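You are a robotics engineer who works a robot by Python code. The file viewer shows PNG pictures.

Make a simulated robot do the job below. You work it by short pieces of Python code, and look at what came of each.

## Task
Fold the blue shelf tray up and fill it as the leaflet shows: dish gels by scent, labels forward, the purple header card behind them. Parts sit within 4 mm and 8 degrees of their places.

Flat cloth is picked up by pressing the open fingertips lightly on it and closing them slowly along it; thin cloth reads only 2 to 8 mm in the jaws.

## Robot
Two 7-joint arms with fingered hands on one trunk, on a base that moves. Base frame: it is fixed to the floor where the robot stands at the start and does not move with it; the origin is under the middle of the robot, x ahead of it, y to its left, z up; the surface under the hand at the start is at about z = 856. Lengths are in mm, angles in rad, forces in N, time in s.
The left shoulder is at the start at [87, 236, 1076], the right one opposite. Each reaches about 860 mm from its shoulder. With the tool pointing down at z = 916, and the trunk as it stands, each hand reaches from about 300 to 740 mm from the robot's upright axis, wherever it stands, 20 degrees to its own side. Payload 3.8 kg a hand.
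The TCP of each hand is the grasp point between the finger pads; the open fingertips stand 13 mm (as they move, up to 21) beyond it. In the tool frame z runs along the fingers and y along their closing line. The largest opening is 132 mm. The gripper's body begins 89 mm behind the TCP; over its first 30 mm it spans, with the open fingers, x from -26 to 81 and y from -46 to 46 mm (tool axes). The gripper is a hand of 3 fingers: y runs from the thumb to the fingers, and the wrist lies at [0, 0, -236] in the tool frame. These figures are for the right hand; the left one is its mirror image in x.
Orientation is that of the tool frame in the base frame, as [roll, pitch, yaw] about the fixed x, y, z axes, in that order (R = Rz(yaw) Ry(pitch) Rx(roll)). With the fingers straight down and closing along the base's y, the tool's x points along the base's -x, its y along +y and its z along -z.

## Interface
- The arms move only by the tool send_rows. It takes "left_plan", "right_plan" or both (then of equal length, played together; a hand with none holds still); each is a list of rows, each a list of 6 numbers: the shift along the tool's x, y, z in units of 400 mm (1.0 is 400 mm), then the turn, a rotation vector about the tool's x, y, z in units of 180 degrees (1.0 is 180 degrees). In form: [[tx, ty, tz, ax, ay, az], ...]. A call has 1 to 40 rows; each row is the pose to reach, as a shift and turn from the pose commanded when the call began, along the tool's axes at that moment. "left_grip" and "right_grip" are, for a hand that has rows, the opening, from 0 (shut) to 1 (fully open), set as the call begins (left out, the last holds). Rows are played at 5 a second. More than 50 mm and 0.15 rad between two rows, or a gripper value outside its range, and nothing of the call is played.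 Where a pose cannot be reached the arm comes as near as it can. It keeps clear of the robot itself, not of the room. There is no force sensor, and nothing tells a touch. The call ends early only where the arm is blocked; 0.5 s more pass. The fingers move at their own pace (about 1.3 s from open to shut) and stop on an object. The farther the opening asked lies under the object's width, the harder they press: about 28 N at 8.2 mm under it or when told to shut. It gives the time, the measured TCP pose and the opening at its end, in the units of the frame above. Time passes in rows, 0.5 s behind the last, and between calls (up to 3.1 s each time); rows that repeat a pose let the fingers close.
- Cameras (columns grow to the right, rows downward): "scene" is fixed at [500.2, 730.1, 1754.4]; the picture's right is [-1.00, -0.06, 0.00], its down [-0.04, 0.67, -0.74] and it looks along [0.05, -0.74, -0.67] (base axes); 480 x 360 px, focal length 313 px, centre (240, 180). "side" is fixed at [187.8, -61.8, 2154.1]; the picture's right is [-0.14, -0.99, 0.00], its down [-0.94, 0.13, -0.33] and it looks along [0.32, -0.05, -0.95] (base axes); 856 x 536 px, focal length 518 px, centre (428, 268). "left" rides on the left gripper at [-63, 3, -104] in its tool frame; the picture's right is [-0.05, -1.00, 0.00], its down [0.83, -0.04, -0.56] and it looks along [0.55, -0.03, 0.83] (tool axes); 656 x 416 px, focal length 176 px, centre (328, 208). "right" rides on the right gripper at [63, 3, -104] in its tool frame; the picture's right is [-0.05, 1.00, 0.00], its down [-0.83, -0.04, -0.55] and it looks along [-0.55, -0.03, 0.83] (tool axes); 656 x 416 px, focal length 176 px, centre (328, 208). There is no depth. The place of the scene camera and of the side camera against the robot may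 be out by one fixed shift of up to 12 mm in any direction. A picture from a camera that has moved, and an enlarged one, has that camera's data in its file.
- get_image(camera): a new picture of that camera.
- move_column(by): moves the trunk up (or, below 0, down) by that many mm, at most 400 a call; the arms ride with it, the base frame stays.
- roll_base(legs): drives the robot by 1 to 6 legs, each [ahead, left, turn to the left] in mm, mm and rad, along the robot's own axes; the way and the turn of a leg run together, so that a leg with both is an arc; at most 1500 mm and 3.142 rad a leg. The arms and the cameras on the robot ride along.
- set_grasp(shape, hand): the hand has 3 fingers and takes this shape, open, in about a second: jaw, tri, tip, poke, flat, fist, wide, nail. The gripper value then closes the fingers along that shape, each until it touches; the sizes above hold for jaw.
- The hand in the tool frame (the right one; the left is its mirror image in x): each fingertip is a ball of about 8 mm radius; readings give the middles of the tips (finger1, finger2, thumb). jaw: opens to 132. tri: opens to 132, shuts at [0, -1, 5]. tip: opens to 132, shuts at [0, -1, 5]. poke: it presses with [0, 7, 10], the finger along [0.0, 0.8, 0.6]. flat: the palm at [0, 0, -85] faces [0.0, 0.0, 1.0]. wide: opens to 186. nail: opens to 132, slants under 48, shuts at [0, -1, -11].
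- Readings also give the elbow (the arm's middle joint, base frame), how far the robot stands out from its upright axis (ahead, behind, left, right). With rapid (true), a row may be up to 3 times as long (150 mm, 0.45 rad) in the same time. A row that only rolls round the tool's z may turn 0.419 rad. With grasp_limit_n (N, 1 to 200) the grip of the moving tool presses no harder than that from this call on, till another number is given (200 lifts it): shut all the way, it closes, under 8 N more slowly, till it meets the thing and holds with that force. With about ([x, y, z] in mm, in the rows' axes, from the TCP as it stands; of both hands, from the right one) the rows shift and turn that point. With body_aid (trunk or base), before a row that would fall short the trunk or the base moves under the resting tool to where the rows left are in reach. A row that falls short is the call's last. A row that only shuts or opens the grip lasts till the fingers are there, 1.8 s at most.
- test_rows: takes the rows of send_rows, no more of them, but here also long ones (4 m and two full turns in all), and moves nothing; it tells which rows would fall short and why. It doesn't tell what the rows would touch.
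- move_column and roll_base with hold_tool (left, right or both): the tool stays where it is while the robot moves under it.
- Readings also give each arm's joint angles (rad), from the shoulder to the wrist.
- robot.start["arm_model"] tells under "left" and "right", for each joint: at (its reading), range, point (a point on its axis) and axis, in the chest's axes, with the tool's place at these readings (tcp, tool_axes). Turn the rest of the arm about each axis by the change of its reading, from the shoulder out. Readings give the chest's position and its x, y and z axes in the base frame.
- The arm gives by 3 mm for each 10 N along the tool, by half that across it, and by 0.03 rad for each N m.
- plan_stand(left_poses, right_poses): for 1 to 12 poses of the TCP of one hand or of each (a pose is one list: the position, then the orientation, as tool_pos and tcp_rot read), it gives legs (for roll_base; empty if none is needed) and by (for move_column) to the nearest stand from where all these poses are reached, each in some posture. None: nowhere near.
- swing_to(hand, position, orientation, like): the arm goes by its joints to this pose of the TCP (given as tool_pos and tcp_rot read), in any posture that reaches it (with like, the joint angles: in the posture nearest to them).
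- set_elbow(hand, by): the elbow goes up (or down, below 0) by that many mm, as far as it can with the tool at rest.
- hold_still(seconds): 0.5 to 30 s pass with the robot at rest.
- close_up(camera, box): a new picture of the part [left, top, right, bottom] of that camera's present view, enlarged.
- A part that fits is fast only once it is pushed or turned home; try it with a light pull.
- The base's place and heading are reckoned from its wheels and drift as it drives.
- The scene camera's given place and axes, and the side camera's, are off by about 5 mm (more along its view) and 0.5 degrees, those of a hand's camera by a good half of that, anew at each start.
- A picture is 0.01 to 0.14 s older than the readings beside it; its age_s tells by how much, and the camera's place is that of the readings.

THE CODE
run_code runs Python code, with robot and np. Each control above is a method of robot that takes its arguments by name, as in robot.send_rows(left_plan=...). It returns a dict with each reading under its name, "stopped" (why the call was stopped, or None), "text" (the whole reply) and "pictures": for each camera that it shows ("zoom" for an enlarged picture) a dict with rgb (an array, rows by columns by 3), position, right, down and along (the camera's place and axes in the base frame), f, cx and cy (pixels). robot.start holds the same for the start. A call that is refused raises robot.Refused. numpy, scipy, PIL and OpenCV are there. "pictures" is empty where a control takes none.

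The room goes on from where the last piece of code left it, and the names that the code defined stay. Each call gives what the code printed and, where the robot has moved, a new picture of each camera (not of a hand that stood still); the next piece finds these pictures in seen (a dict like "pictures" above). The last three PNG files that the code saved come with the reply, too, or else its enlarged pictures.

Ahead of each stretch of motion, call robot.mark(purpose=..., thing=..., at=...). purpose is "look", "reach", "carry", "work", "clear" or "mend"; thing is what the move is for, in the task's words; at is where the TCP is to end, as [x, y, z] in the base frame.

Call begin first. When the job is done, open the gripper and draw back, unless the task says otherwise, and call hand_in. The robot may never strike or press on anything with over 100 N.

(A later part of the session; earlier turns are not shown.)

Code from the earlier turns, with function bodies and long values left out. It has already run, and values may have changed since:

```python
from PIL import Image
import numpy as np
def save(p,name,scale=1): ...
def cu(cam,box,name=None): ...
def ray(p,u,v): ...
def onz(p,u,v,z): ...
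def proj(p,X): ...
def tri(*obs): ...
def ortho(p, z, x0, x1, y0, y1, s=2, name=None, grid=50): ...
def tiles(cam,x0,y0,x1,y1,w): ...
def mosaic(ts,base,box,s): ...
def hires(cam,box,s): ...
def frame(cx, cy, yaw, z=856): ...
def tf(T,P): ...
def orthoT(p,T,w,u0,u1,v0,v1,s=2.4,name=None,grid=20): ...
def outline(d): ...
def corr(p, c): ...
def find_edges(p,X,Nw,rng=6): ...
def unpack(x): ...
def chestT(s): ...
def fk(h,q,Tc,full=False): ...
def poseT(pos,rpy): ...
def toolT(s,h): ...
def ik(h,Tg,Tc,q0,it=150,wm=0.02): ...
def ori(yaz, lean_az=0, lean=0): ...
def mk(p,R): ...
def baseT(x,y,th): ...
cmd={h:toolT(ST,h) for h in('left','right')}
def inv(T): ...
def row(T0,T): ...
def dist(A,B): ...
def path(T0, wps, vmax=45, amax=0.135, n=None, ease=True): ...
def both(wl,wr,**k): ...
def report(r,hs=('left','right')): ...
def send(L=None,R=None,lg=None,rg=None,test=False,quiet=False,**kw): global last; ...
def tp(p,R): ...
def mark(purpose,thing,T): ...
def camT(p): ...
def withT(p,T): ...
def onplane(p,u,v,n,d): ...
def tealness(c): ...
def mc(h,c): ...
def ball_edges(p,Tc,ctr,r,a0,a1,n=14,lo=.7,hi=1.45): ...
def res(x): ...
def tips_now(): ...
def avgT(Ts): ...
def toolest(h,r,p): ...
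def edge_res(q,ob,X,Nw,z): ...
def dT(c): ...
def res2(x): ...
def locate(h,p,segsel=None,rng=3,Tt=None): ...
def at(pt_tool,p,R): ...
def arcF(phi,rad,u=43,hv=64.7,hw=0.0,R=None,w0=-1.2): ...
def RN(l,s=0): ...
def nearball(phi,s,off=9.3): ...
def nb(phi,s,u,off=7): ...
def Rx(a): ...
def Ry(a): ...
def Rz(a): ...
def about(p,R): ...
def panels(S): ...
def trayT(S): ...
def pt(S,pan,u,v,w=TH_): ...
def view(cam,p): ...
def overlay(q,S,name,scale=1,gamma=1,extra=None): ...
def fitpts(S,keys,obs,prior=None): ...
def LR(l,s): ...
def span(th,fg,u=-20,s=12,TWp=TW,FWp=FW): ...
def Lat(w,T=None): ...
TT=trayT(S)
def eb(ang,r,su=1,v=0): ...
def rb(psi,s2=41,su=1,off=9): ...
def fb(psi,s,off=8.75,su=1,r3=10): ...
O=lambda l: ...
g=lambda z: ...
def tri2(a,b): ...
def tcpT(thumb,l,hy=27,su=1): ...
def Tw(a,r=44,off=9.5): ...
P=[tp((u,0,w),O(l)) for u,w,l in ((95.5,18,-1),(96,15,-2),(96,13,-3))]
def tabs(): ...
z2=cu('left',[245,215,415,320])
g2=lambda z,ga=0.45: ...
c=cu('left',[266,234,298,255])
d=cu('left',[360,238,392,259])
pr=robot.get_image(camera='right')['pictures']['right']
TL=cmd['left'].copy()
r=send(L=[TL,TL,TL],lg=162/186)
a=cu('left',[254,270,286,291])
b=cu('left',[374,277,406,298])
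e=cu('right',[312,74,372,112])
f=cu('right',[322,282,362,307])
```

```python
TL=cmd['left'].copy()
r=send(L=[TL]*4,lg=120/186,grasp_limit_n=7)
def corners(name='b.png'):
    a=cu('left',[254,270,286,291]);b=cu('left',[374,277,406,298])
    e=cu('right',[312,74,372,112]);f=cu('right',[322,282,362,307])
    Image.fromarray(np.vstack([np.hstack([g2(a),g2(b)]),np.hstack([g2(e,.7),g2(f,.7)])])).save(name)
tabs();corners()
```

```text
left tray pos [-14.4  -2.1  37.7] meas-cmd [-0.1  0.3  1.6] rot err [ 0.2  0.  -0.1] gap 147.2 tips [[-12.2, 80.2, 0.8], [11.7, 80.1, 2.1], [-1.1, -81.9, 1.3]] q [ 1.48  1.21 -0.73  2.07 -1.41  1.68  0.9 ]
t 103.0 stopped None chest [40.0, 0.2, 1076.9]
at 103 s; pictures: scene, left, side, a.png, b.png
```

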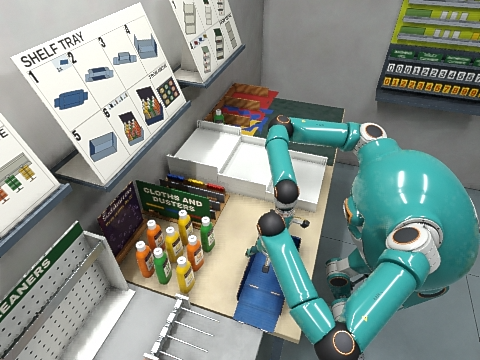

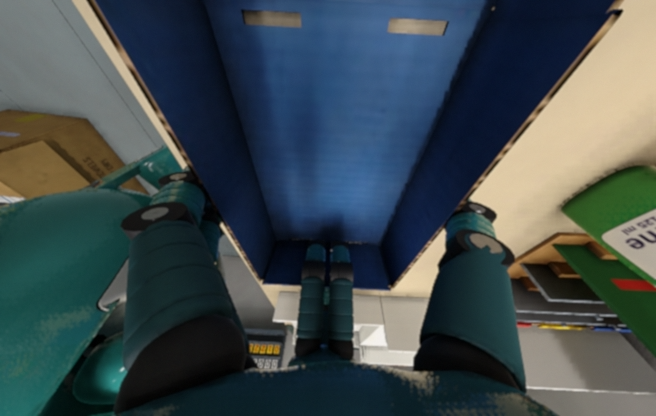

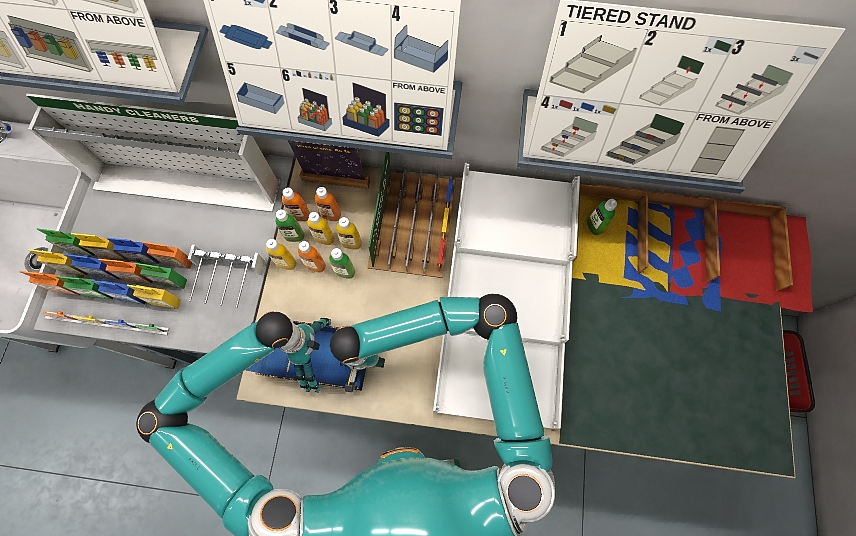

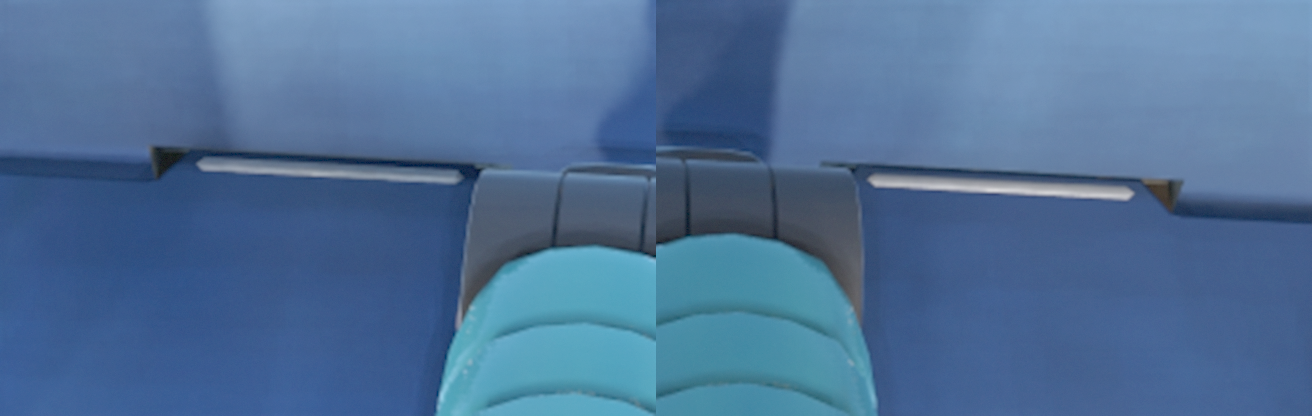

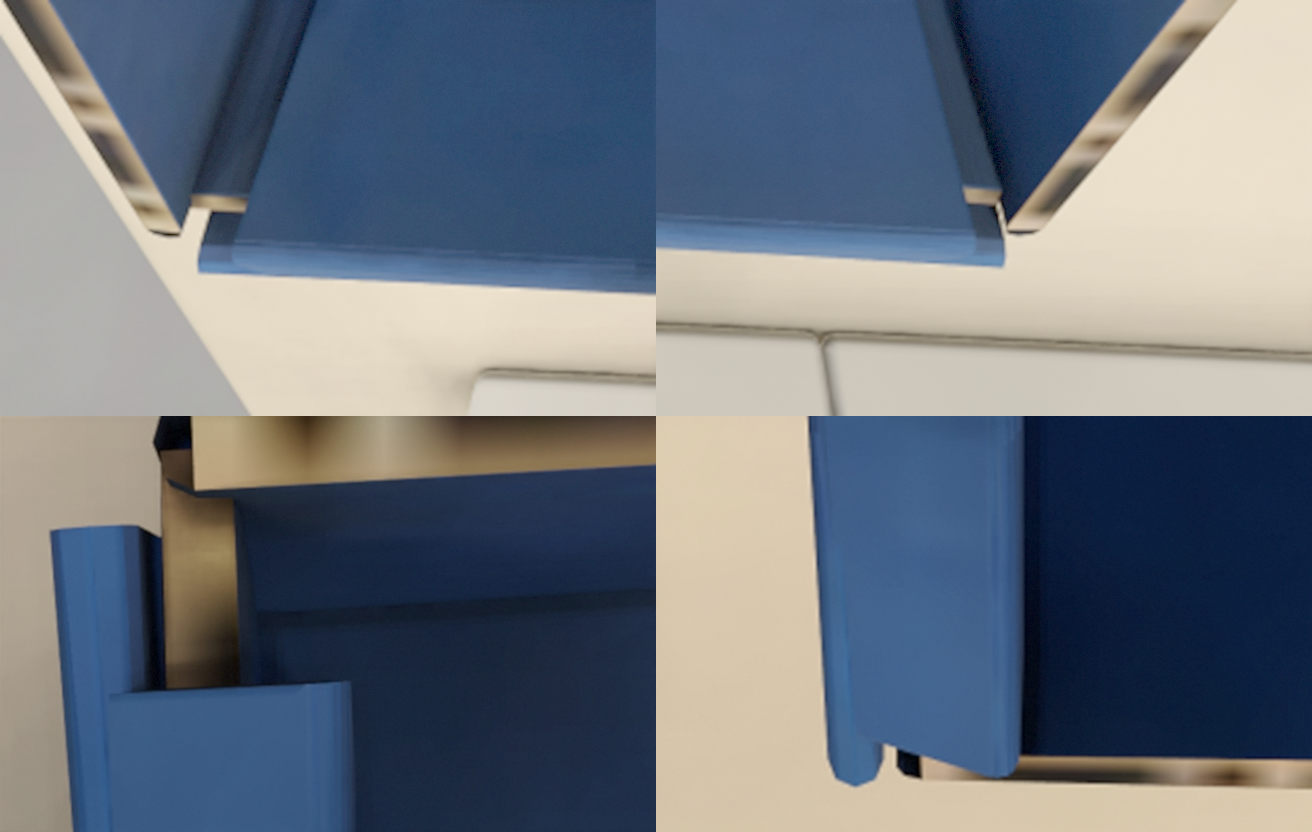

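```python
P=[tp((u,0,w),O(l)) for u,w,l in ((96,13,-3),(96,13,-3),(96,13,-3),(96,13,-3))]
r=send(R=P,rg=0,grasp_limit_n=10);report(r,['left'])
tabs();corners()
```

```text
right tray pos [98.3 -1.3 17.5] meas-cmd [ 2.3 -1.3  4.5] rot err [-0.  -0.  -0.1] gap 13.1 tips [[13.3, 17.3, 2.2], [-11.7, 17.0, 4.3], [0.2, -4.7, 2.1]] q [ 2.14  0.53 -1.4   1.78  1.72 -1.52  0.42]
t 104.2 stopped None chest [40.1, 0.2, 1076.8]
left tray pos [-14.4  -2.3  37.7] meas-cmd [-0.2  0.1  1.6] rot err [ 0.1  0.  -0.2] gap 148.1 tips [[-12.1, 79.0, 1.3], [11.7, 78.9, 1.5], [0.0, -80.9, 0.6]] q [ 1.48  1.21 -0.73  2.08 -1.41  1.68  0.9 ]
t 104.2 stopped None chest [40.1, 0.2, 1076.8]
at 104 s; pictures: scene, side, a.png, b.png
```

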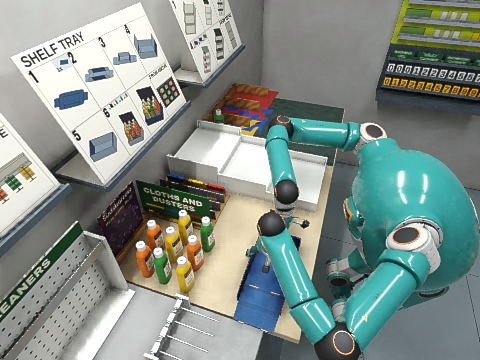

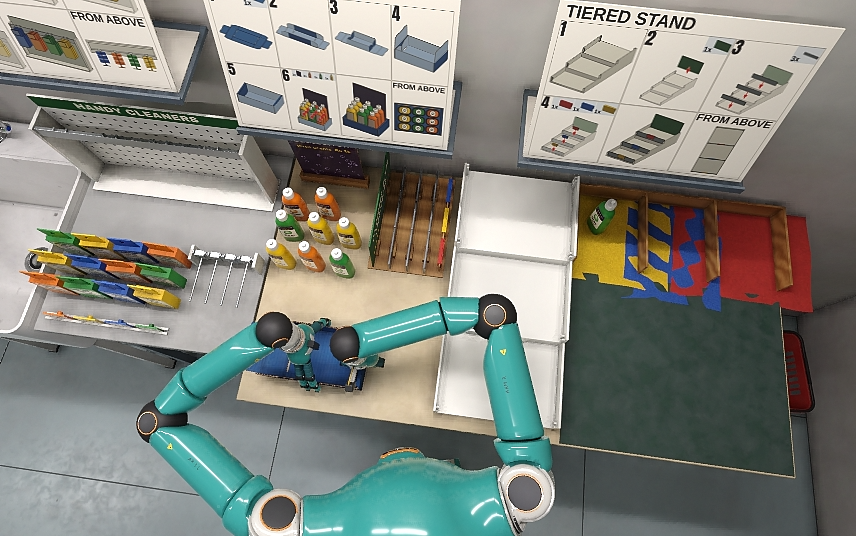

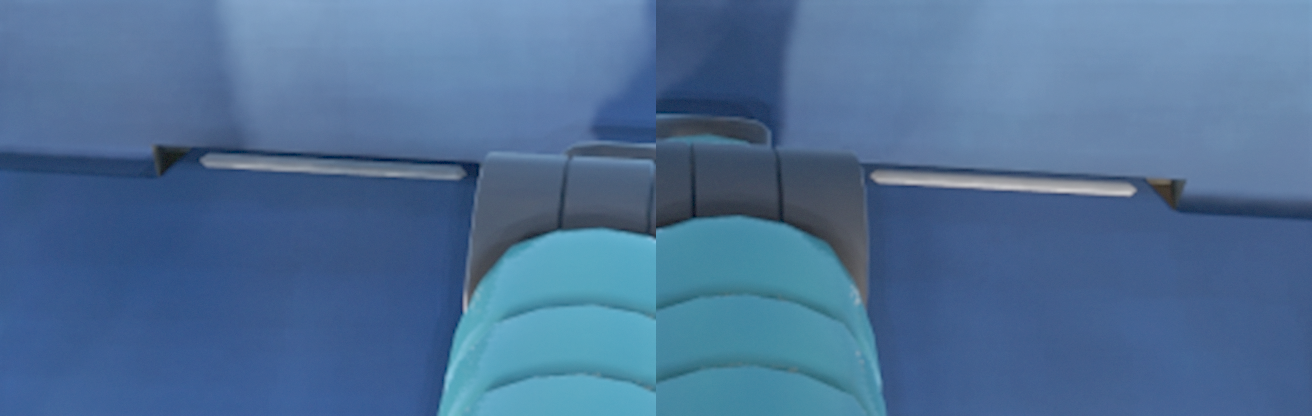

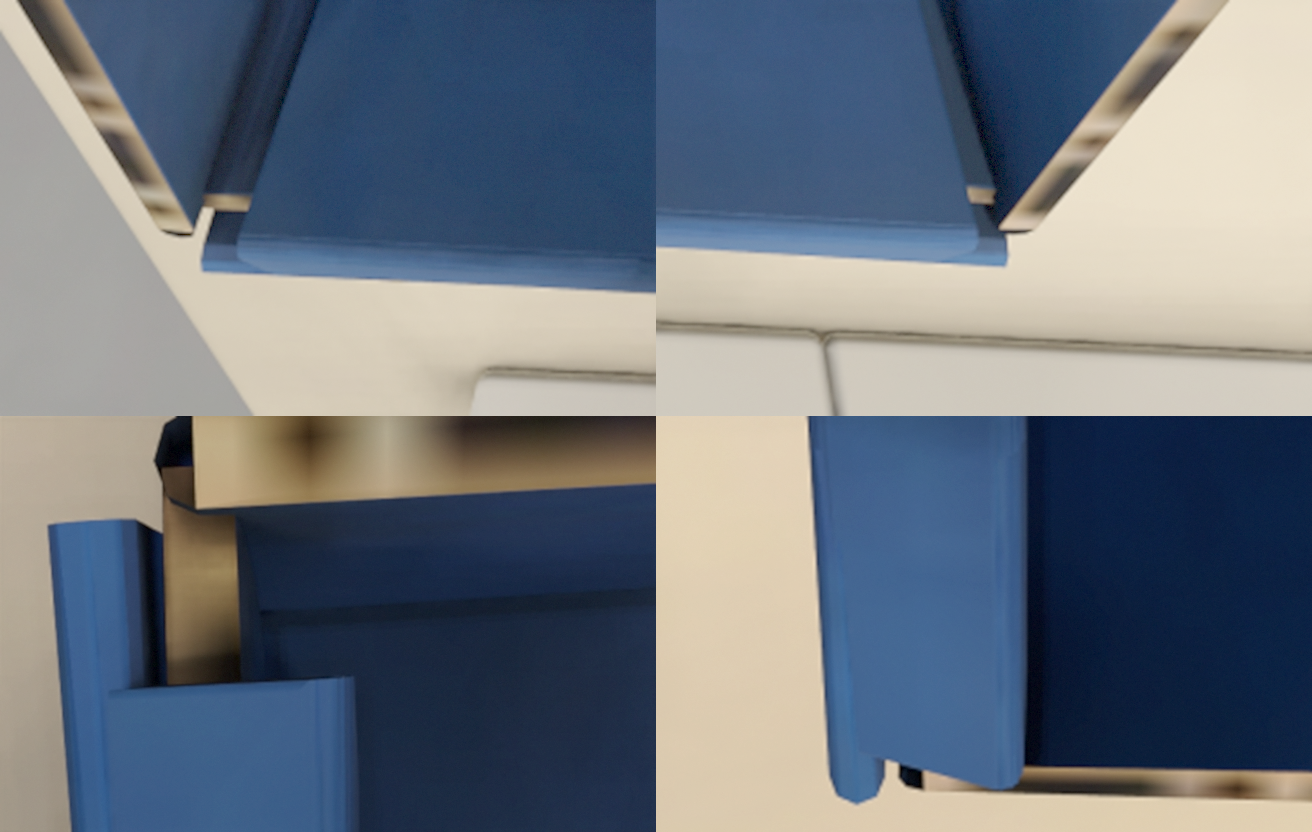

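```python
P=[tp((u,0,w),O(l)) for u,w,l in ((98,16,-3),(99,17.5,-3),(99.5,22,-2),(99.5,29,-1),(99.5,34,0))]
r=send(R=P,rg=16/186,grasp_limit_n=3);report(r,['left'])
tabs();corners()
```

```text
right tray pos [99.3  0.2 35.6] meas-cmd [-0.2  0.2  1.6] rot err [-0.1 -0.1 -0. ] gap 16.3 tips [[12.3, 19.1, 3.0], [-11.6, 19.0, 4.4], [0.1, -5.9, 2.2]] q [ 2.15  0.58 -1.37  1.82  1.72 -1.5   0.42]
t 105.7 stopped None chest [40.5, -0.5, 1076.1]
left tray pos [-14.4  -2.2  37.7] meas-cmd [-0.1  0.2  1.6] rot err [ 0.   0.1 -0.1] gap 146.2 tips [[-12.0, 79.8, 2.2], [11.7, 78.9, 1.5], [0.0, -80.9, 0.6]] q [ 1.48  1.21 -0.73  2.07 -1.41  1.68  0.9 ]
t 105.7 stopped None chest [40.5, -0.5, 1076.1]
at 106 s; pictures: scene, right, side, a.png, b.png
```

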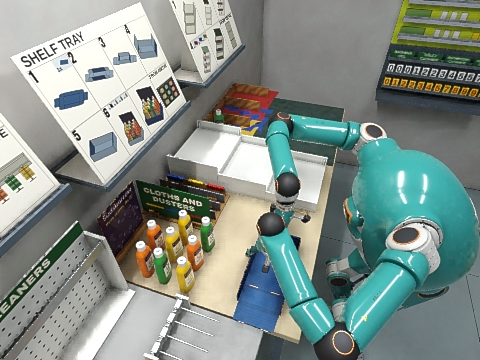

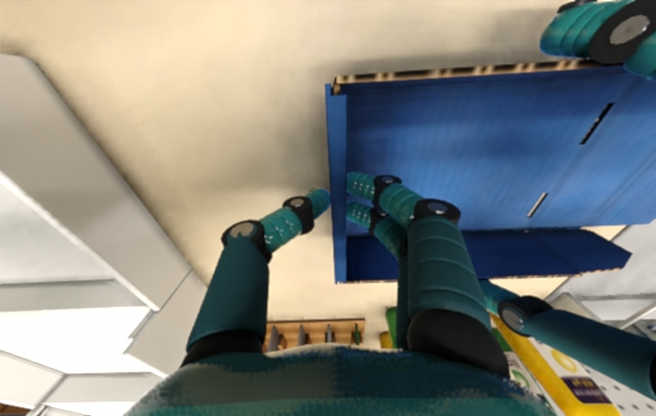

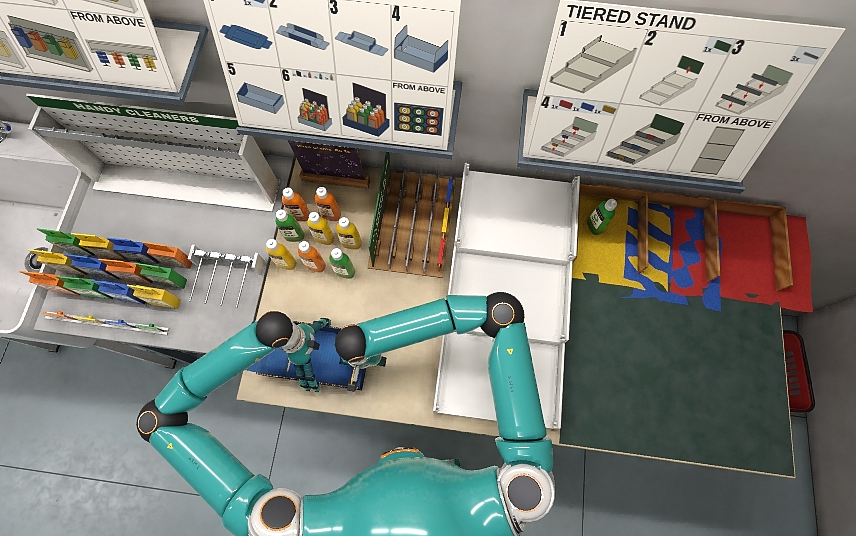

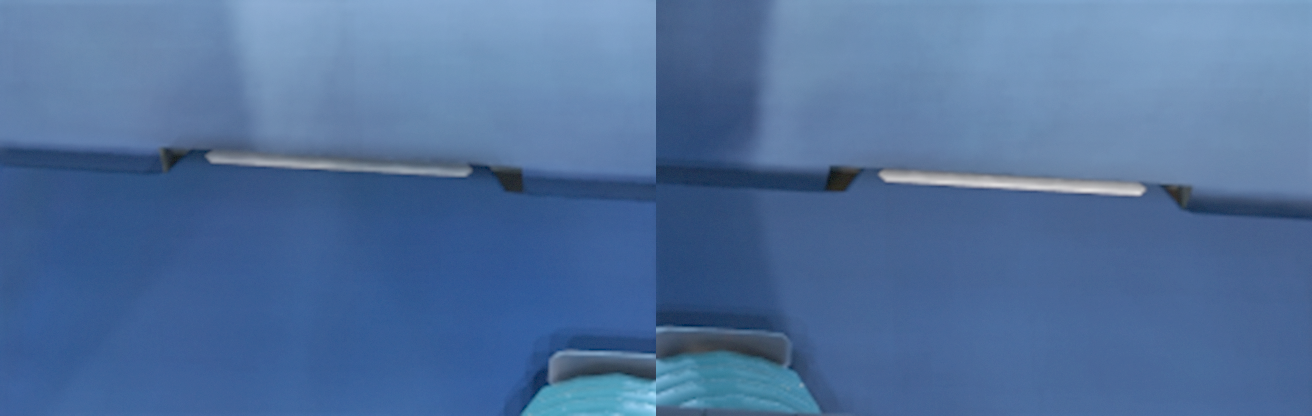

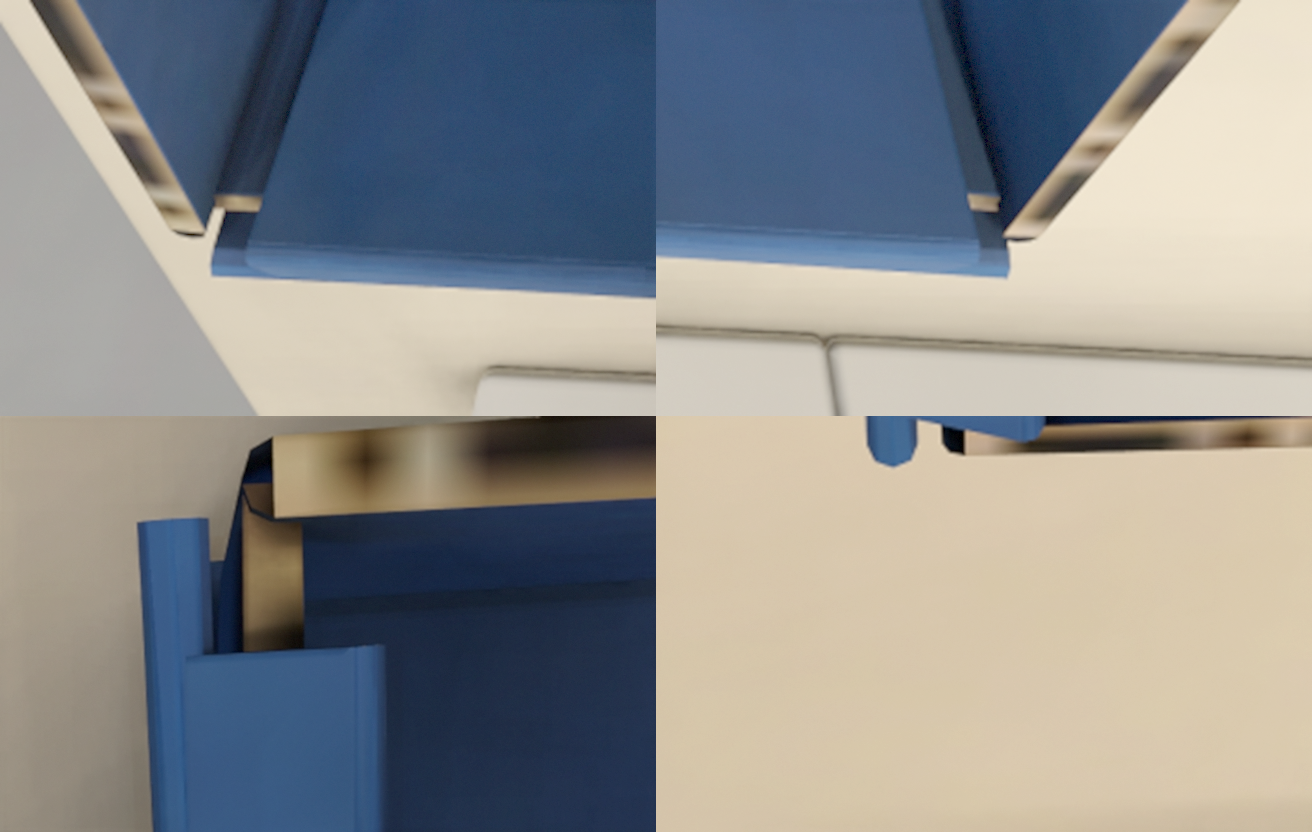

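```python
z=cu('right',[300,160,400,230]);Image.fromarray(g(z)).resize((1312,832),Image.LANCZOS).save('a.png')
z=cu('left',[306,246,350,274]);Image.fromarray(g2(z)).resize((1312,832),Image.LANCZOS).save('b.png')
print(tf(inv(TT),tips_now()['right']))
```

```text
[[ 80.93 -12.54  31.3 ]
 [ 81.02  11.5   30.3 ]
 [106.31   0.29  32.3 ]]
at 106 s; pictures: scene, side, a.png, b.png
```

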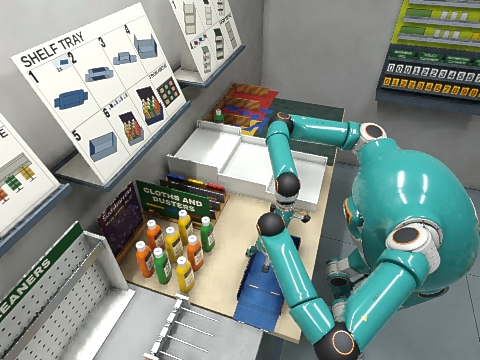

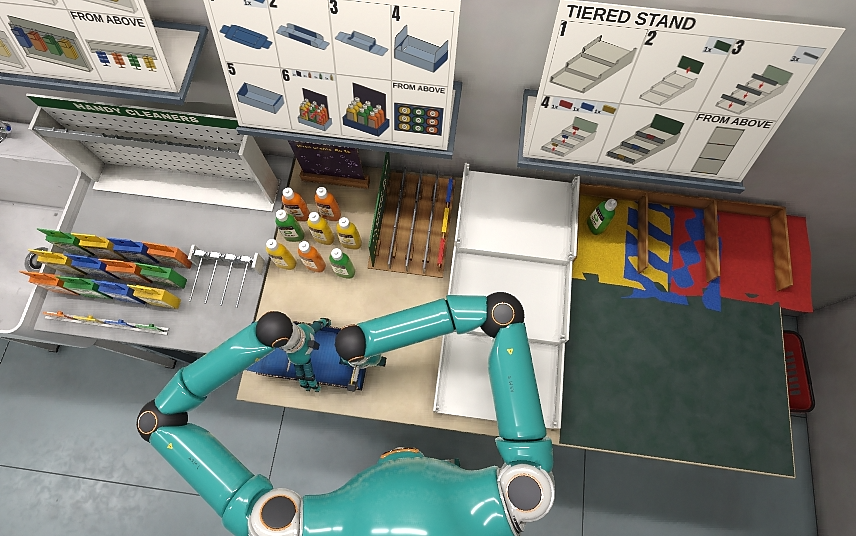

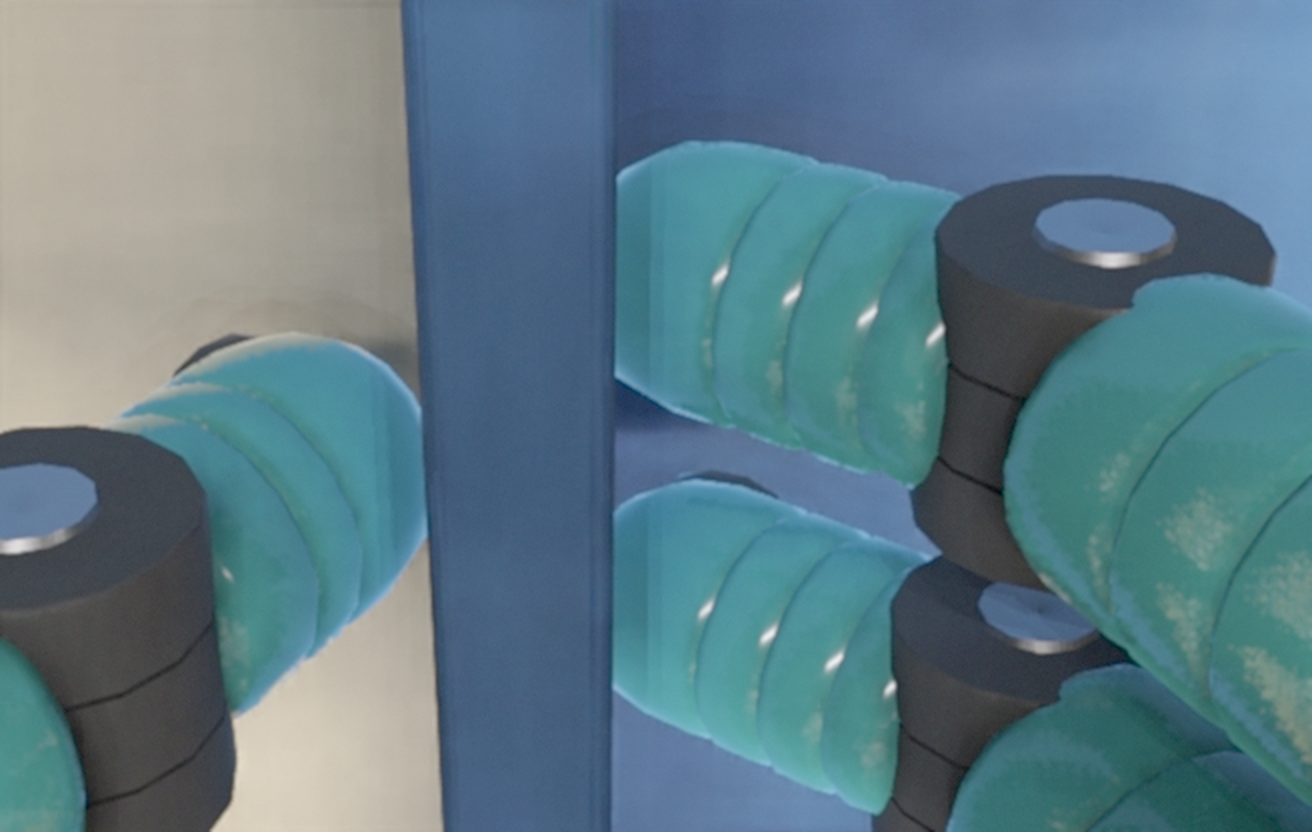

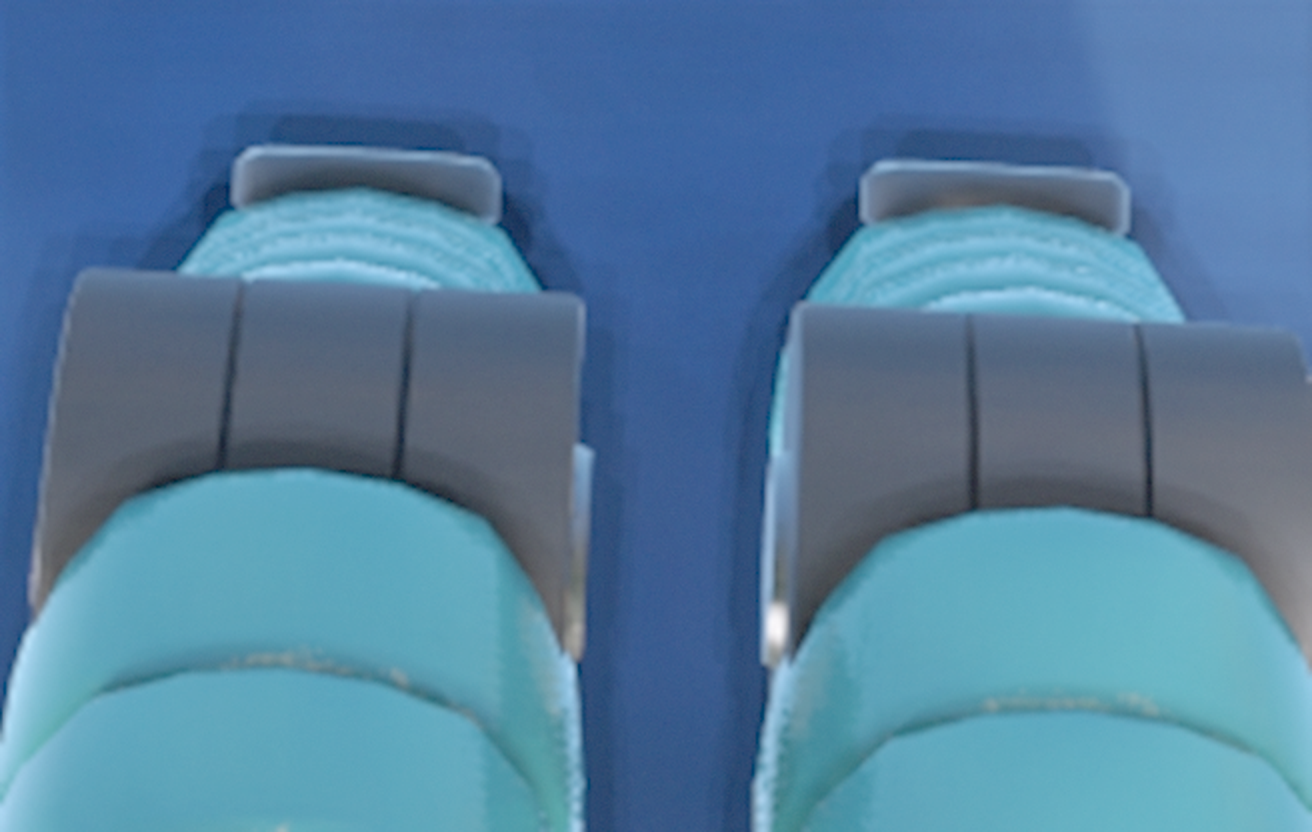

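```python
P=[tp((u,0,w),O(0)) for u,w in ((99,35),(98,42),(97,62),(96,79))]
mark('reach','rolled edge of the right end wall',P[-1])
r=send(R=P,rg=26/186,grasp_limit_n=200)
tabs();corners()
```

```text
right tray pos [97.2  0.9 79.7] meas-cmd [1.2 0.9 0.7] rot err [-0.1 -0.1 -0. ] gap 26.0 tips [[11.6, 21.0, 5.1], [-12.0, 20.6, 4.7], [0.1, -21.3, 5.0]] q [ 2.22  0.59 -1.32  1.78  1.81 -1.56  0.4 ]
t 107.0 stopped None chest [39.7, 0.2, 1077.0]
at 107 s; pictures: scene, right, side, a.png, b.png
```

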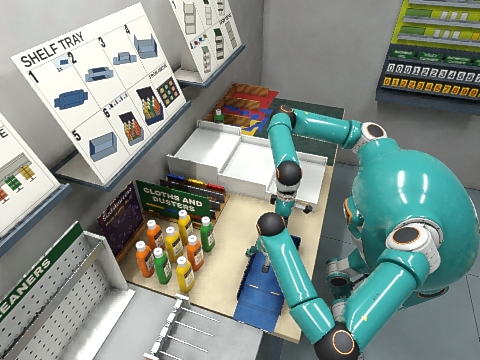

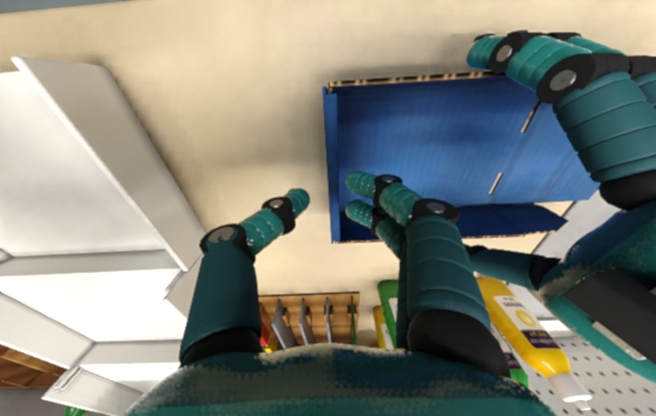

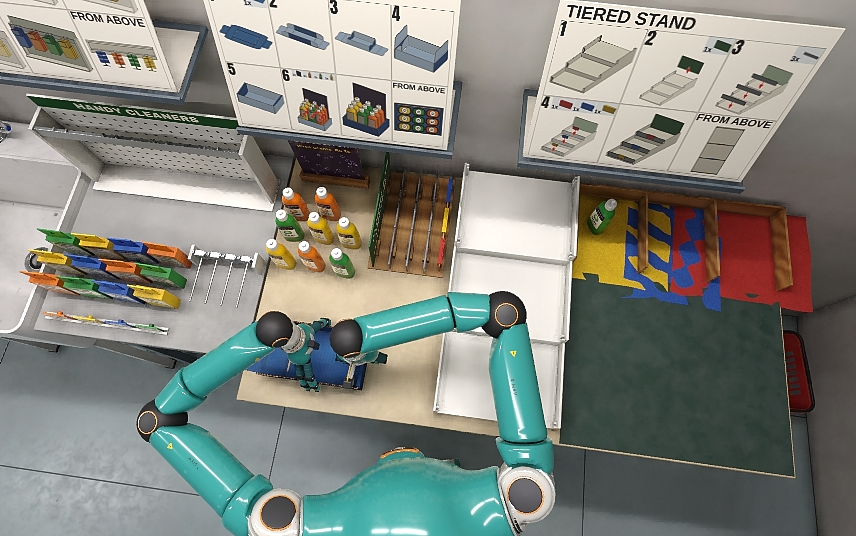

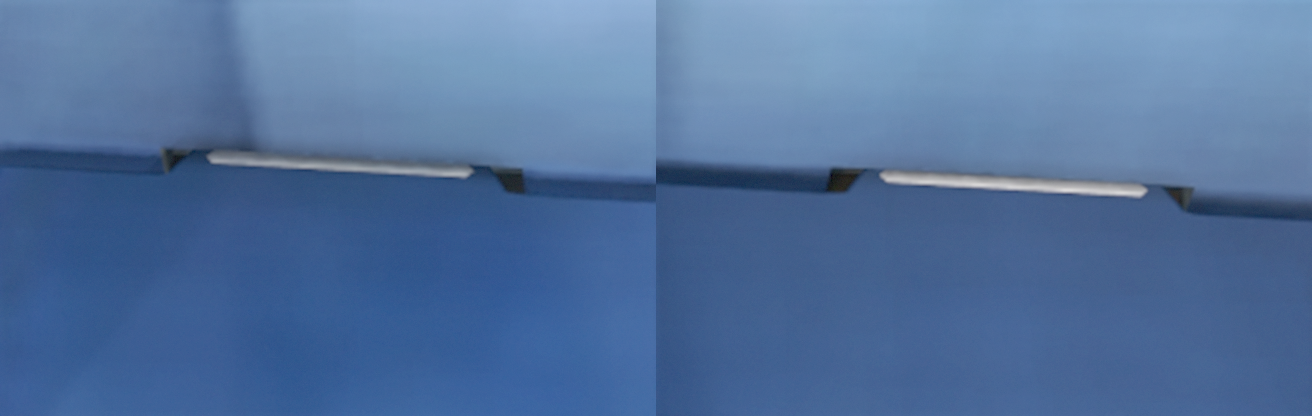

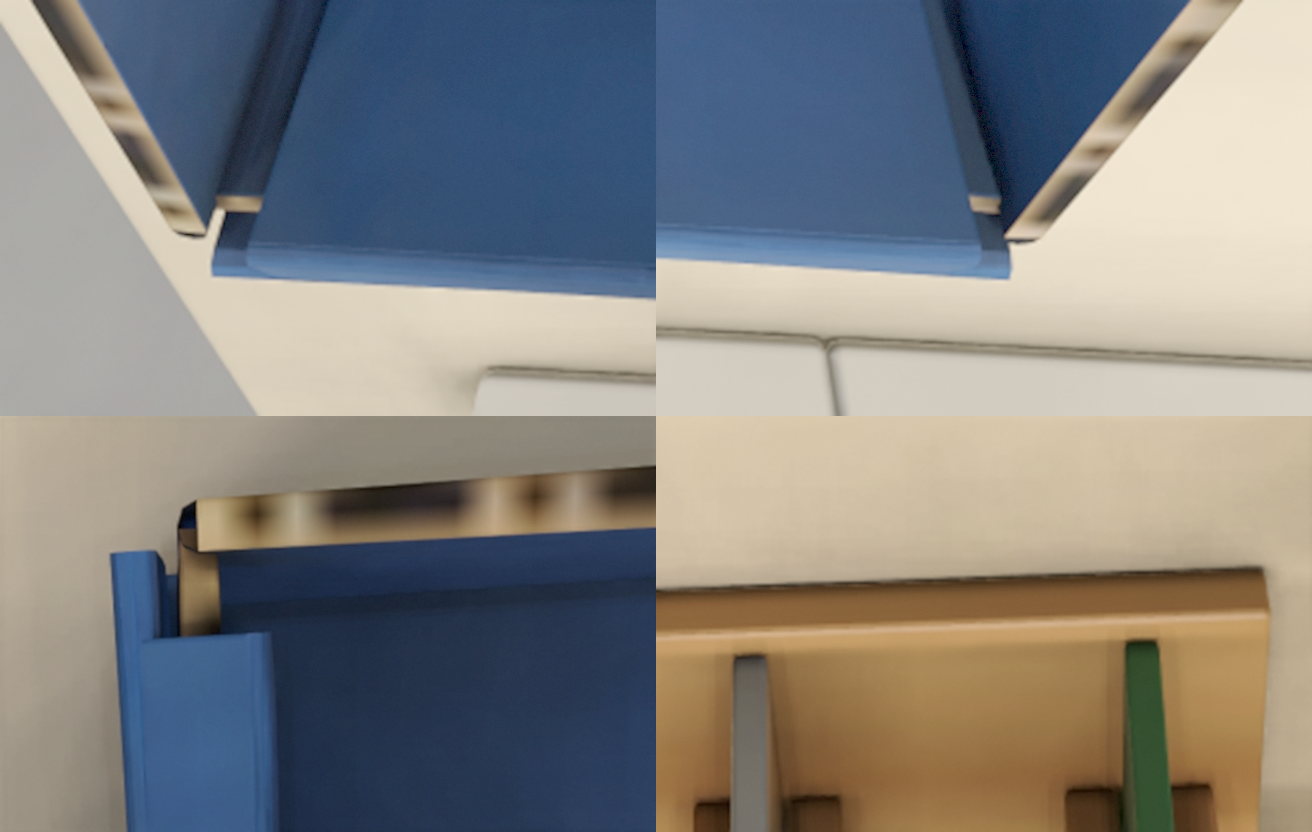

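```python
z=cu('right',[300,150,380,250]);qz=view('right',z);save(z,'a.png',2)
im=z['rgb'].astype(float)
Tc=inv(cmd['right'])
for y in (60,150,250,330):
    rowp=im[y-2:y+3].mean(0);bl=rowp[:,2]-rowp[:,0]
    i0=np.where(bl>15)[0][0]
    print(y,i0,[tf(inv(TT),[onz(qz,x,y,850.7+57)])[0].round(1).tolist() for x in (i0,)], np.round(rowp[i0:i0+70:3,2]).astype(int))
```

```text
60 273 [[97.6, -17.8, 57.0]] [46 62 66 67 66 65 65 66 66 65 64 63 63 65 65 60 56 62 63 66 68 68 71 73]
150 279 [[97.5, 0.4, 57.0]] [45 61 60 58 59 59 60 59 59 58 56 55 57 57 45 72 78 85 88 87 89 93 94 96]
250 0 [[158.4, 21.0, 57.0]] [94 88 85 82 80 79 78 79 79 79 79 76 74 66 47 21 21 22 22 21 21 21 22 22]
330 0 [[164.3, 43.1, 57.0]] [83 83 84 83 82 84 82 83 79 80 77 75 74 76 73 49 72 82 79 79 82 82 80 77]
at 107 s; pictures: a.png
```

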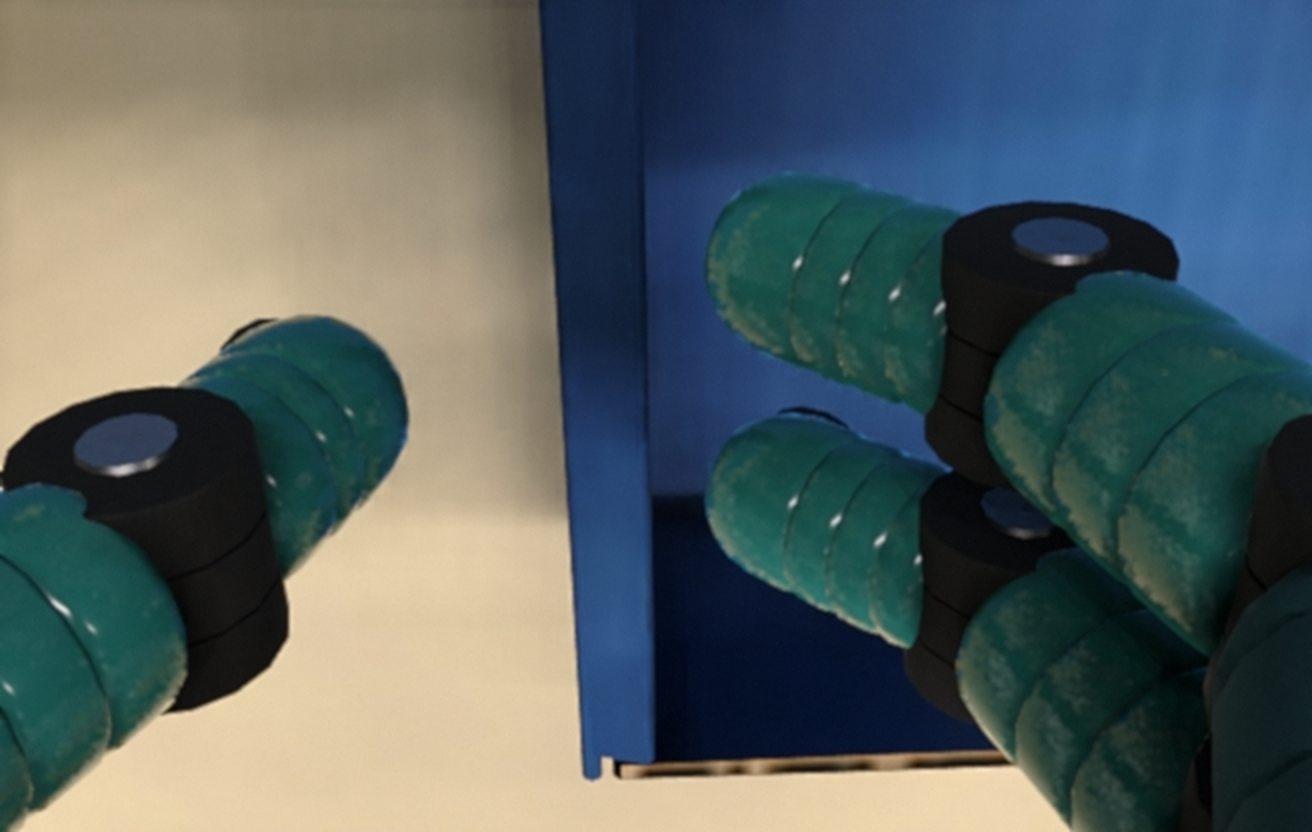

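```python
P=[tp((u,0,w),O(l)) for u,w,l in ((94,78,-1),(92.7,76,-2),(92.5,73,-3),(92.5,68,-3),(92.5,64,-3),(92.5,62,-3))]
mark('work','tabs of the right end of the shelf tray',P[-1])
r=send(R=P,rg=0)
tabs()
z=cu('right',[300,150,380,275]);save(z,'c.png',2)
z2=cu('left',[245,215,415,320]);Image.fromarray(g(z2)).resize((1312,832),Image.LANCZOS).save('b.png')
```

```text
right tray pos [91.8  0.7 65.7] meas-cmd [-0.7  0.7  3.7] rot err [ 0.1  0.5 -0. ] gap 0.0 tips [[12.4, 5.4, 4.9], [-12.6, 5.5, 4.2], [0.3, -5.4, 3.0]] q [ 2.21  0.55 -1.34  1.74  1.8  -1.58  0.39]
t 108.6 stopped None chest [39.4, 0.4, 1077.1]
at 109 s; pictures: scene, right, left, side, a.png, c.png, b.png
```

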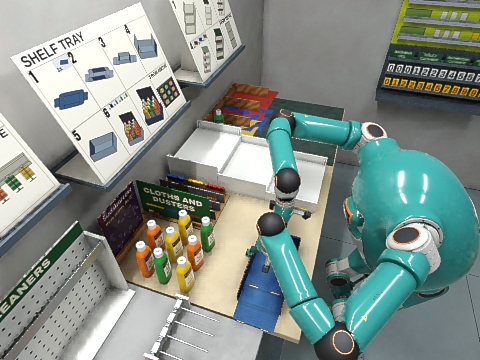

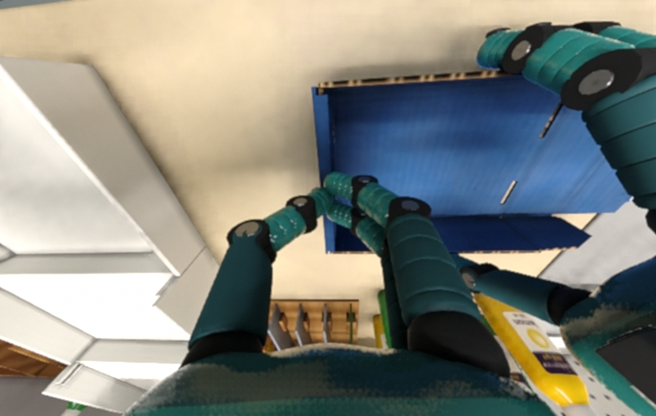

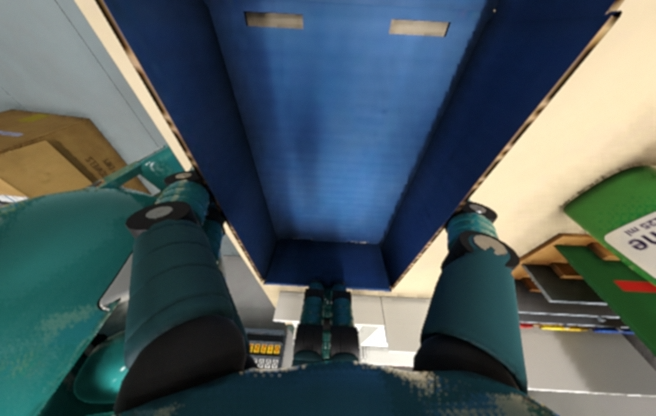

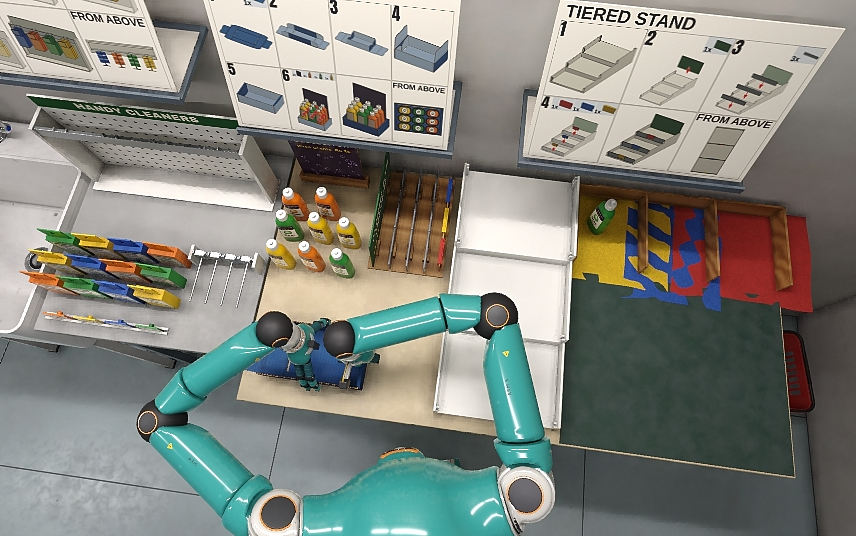

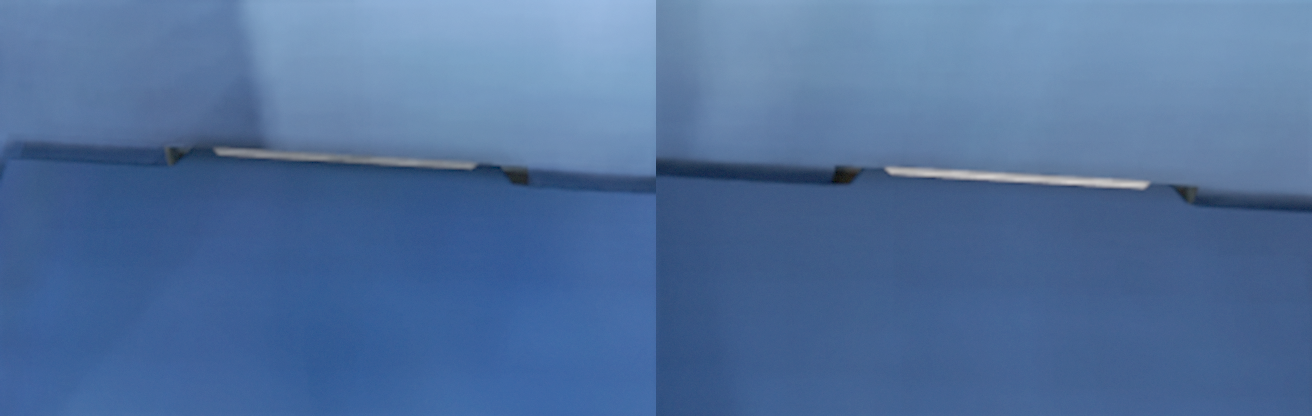

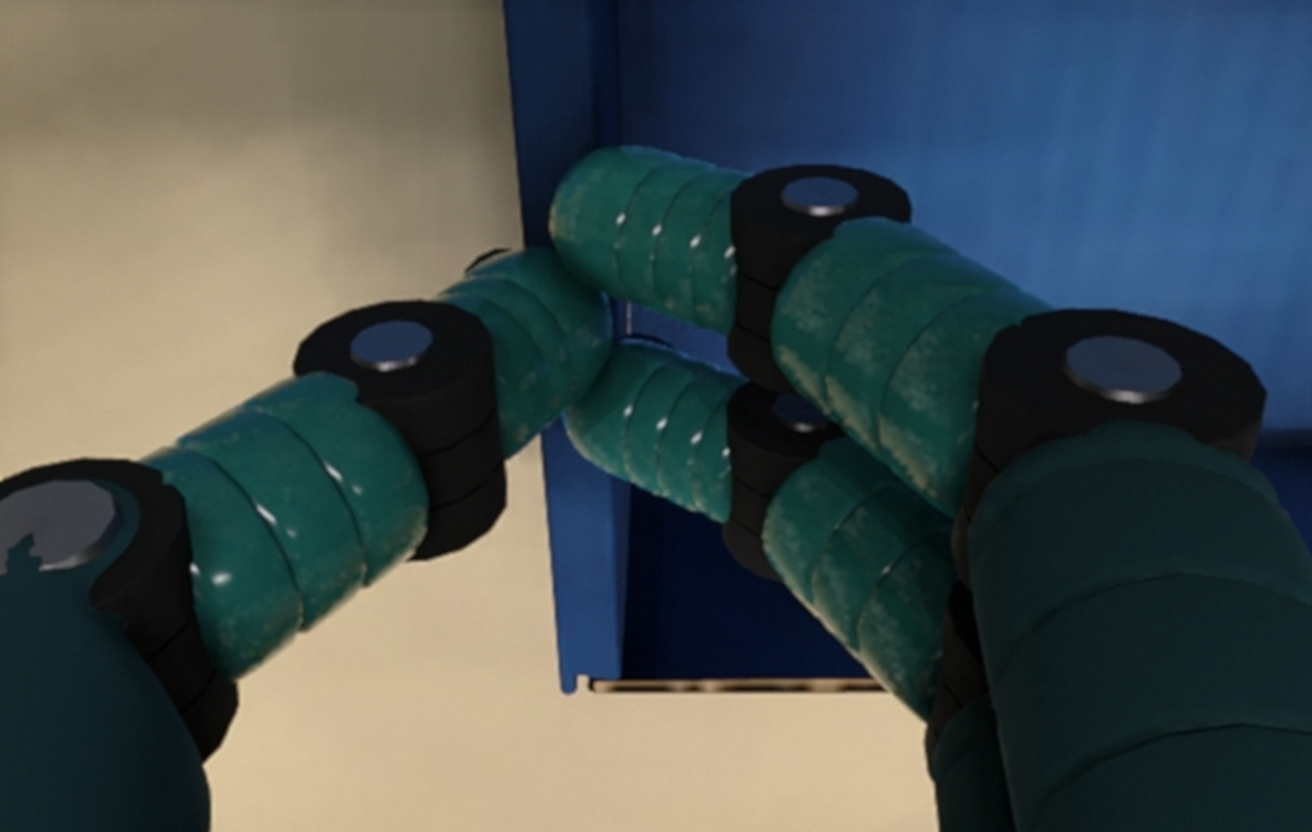

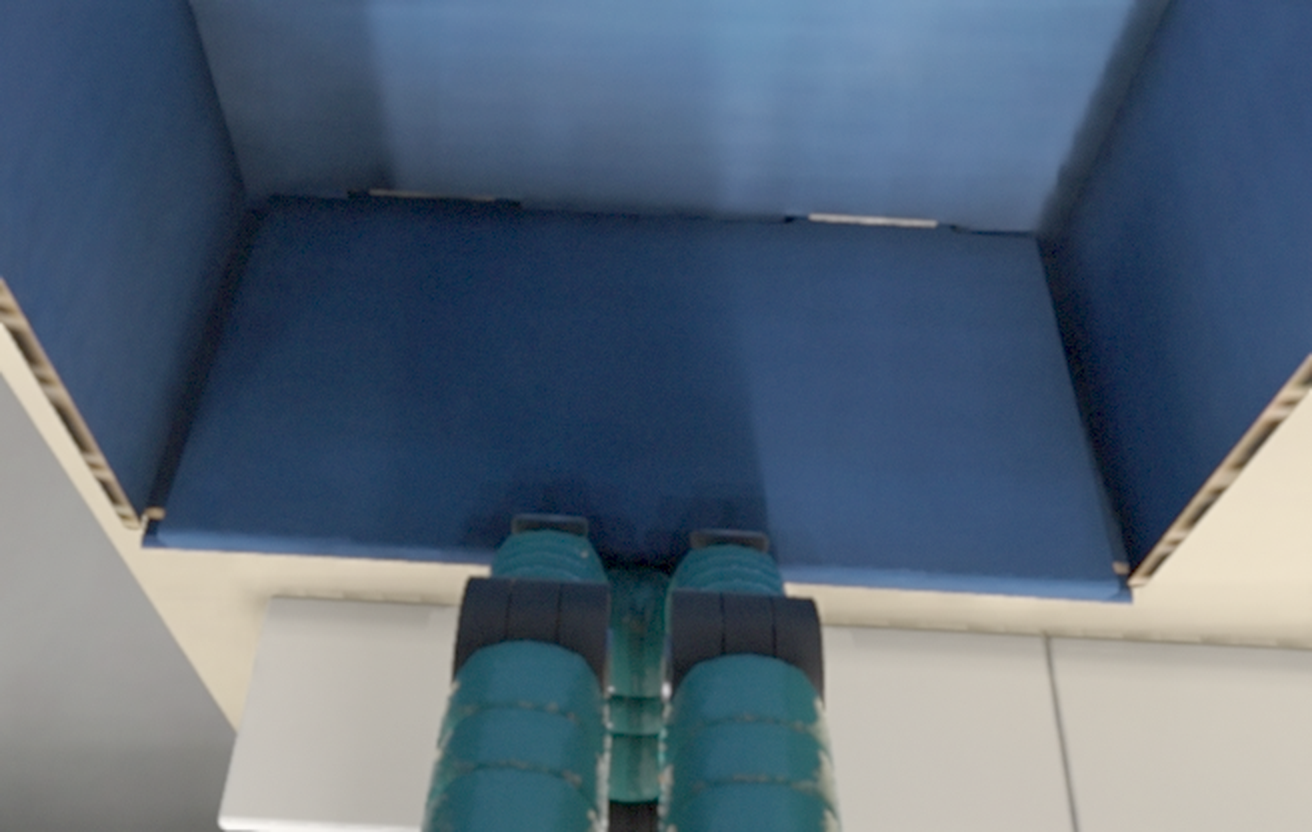

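```python
P=[tp((u,0,w),O(l)) for u,w,l in ((93.5,59,-3),(94,56,-3))]
r=send(R=P)
tabs()
z=cu('right',[300,150,380,275]);save(z,'c.png',2)
```

```text
right tray pos [92.   0.6 65.3] meas-cmd [-2.   0.6  9.3] rot err [ 0.2  1.  -0. ] gap 0.0 tips [[12.4, 5.4, 4.9], [-12.6, 5.5, 4.2], [0.3, -5.4, 3.0]] q [ 2.21  0.55 -1.34  1.75  1.79 -1.57  0.4 ]
t 109.6 stopped None chest [39.4, -0.5, 1076.9]
at 110 s; pictures: scene, side, a.png, c.png
```

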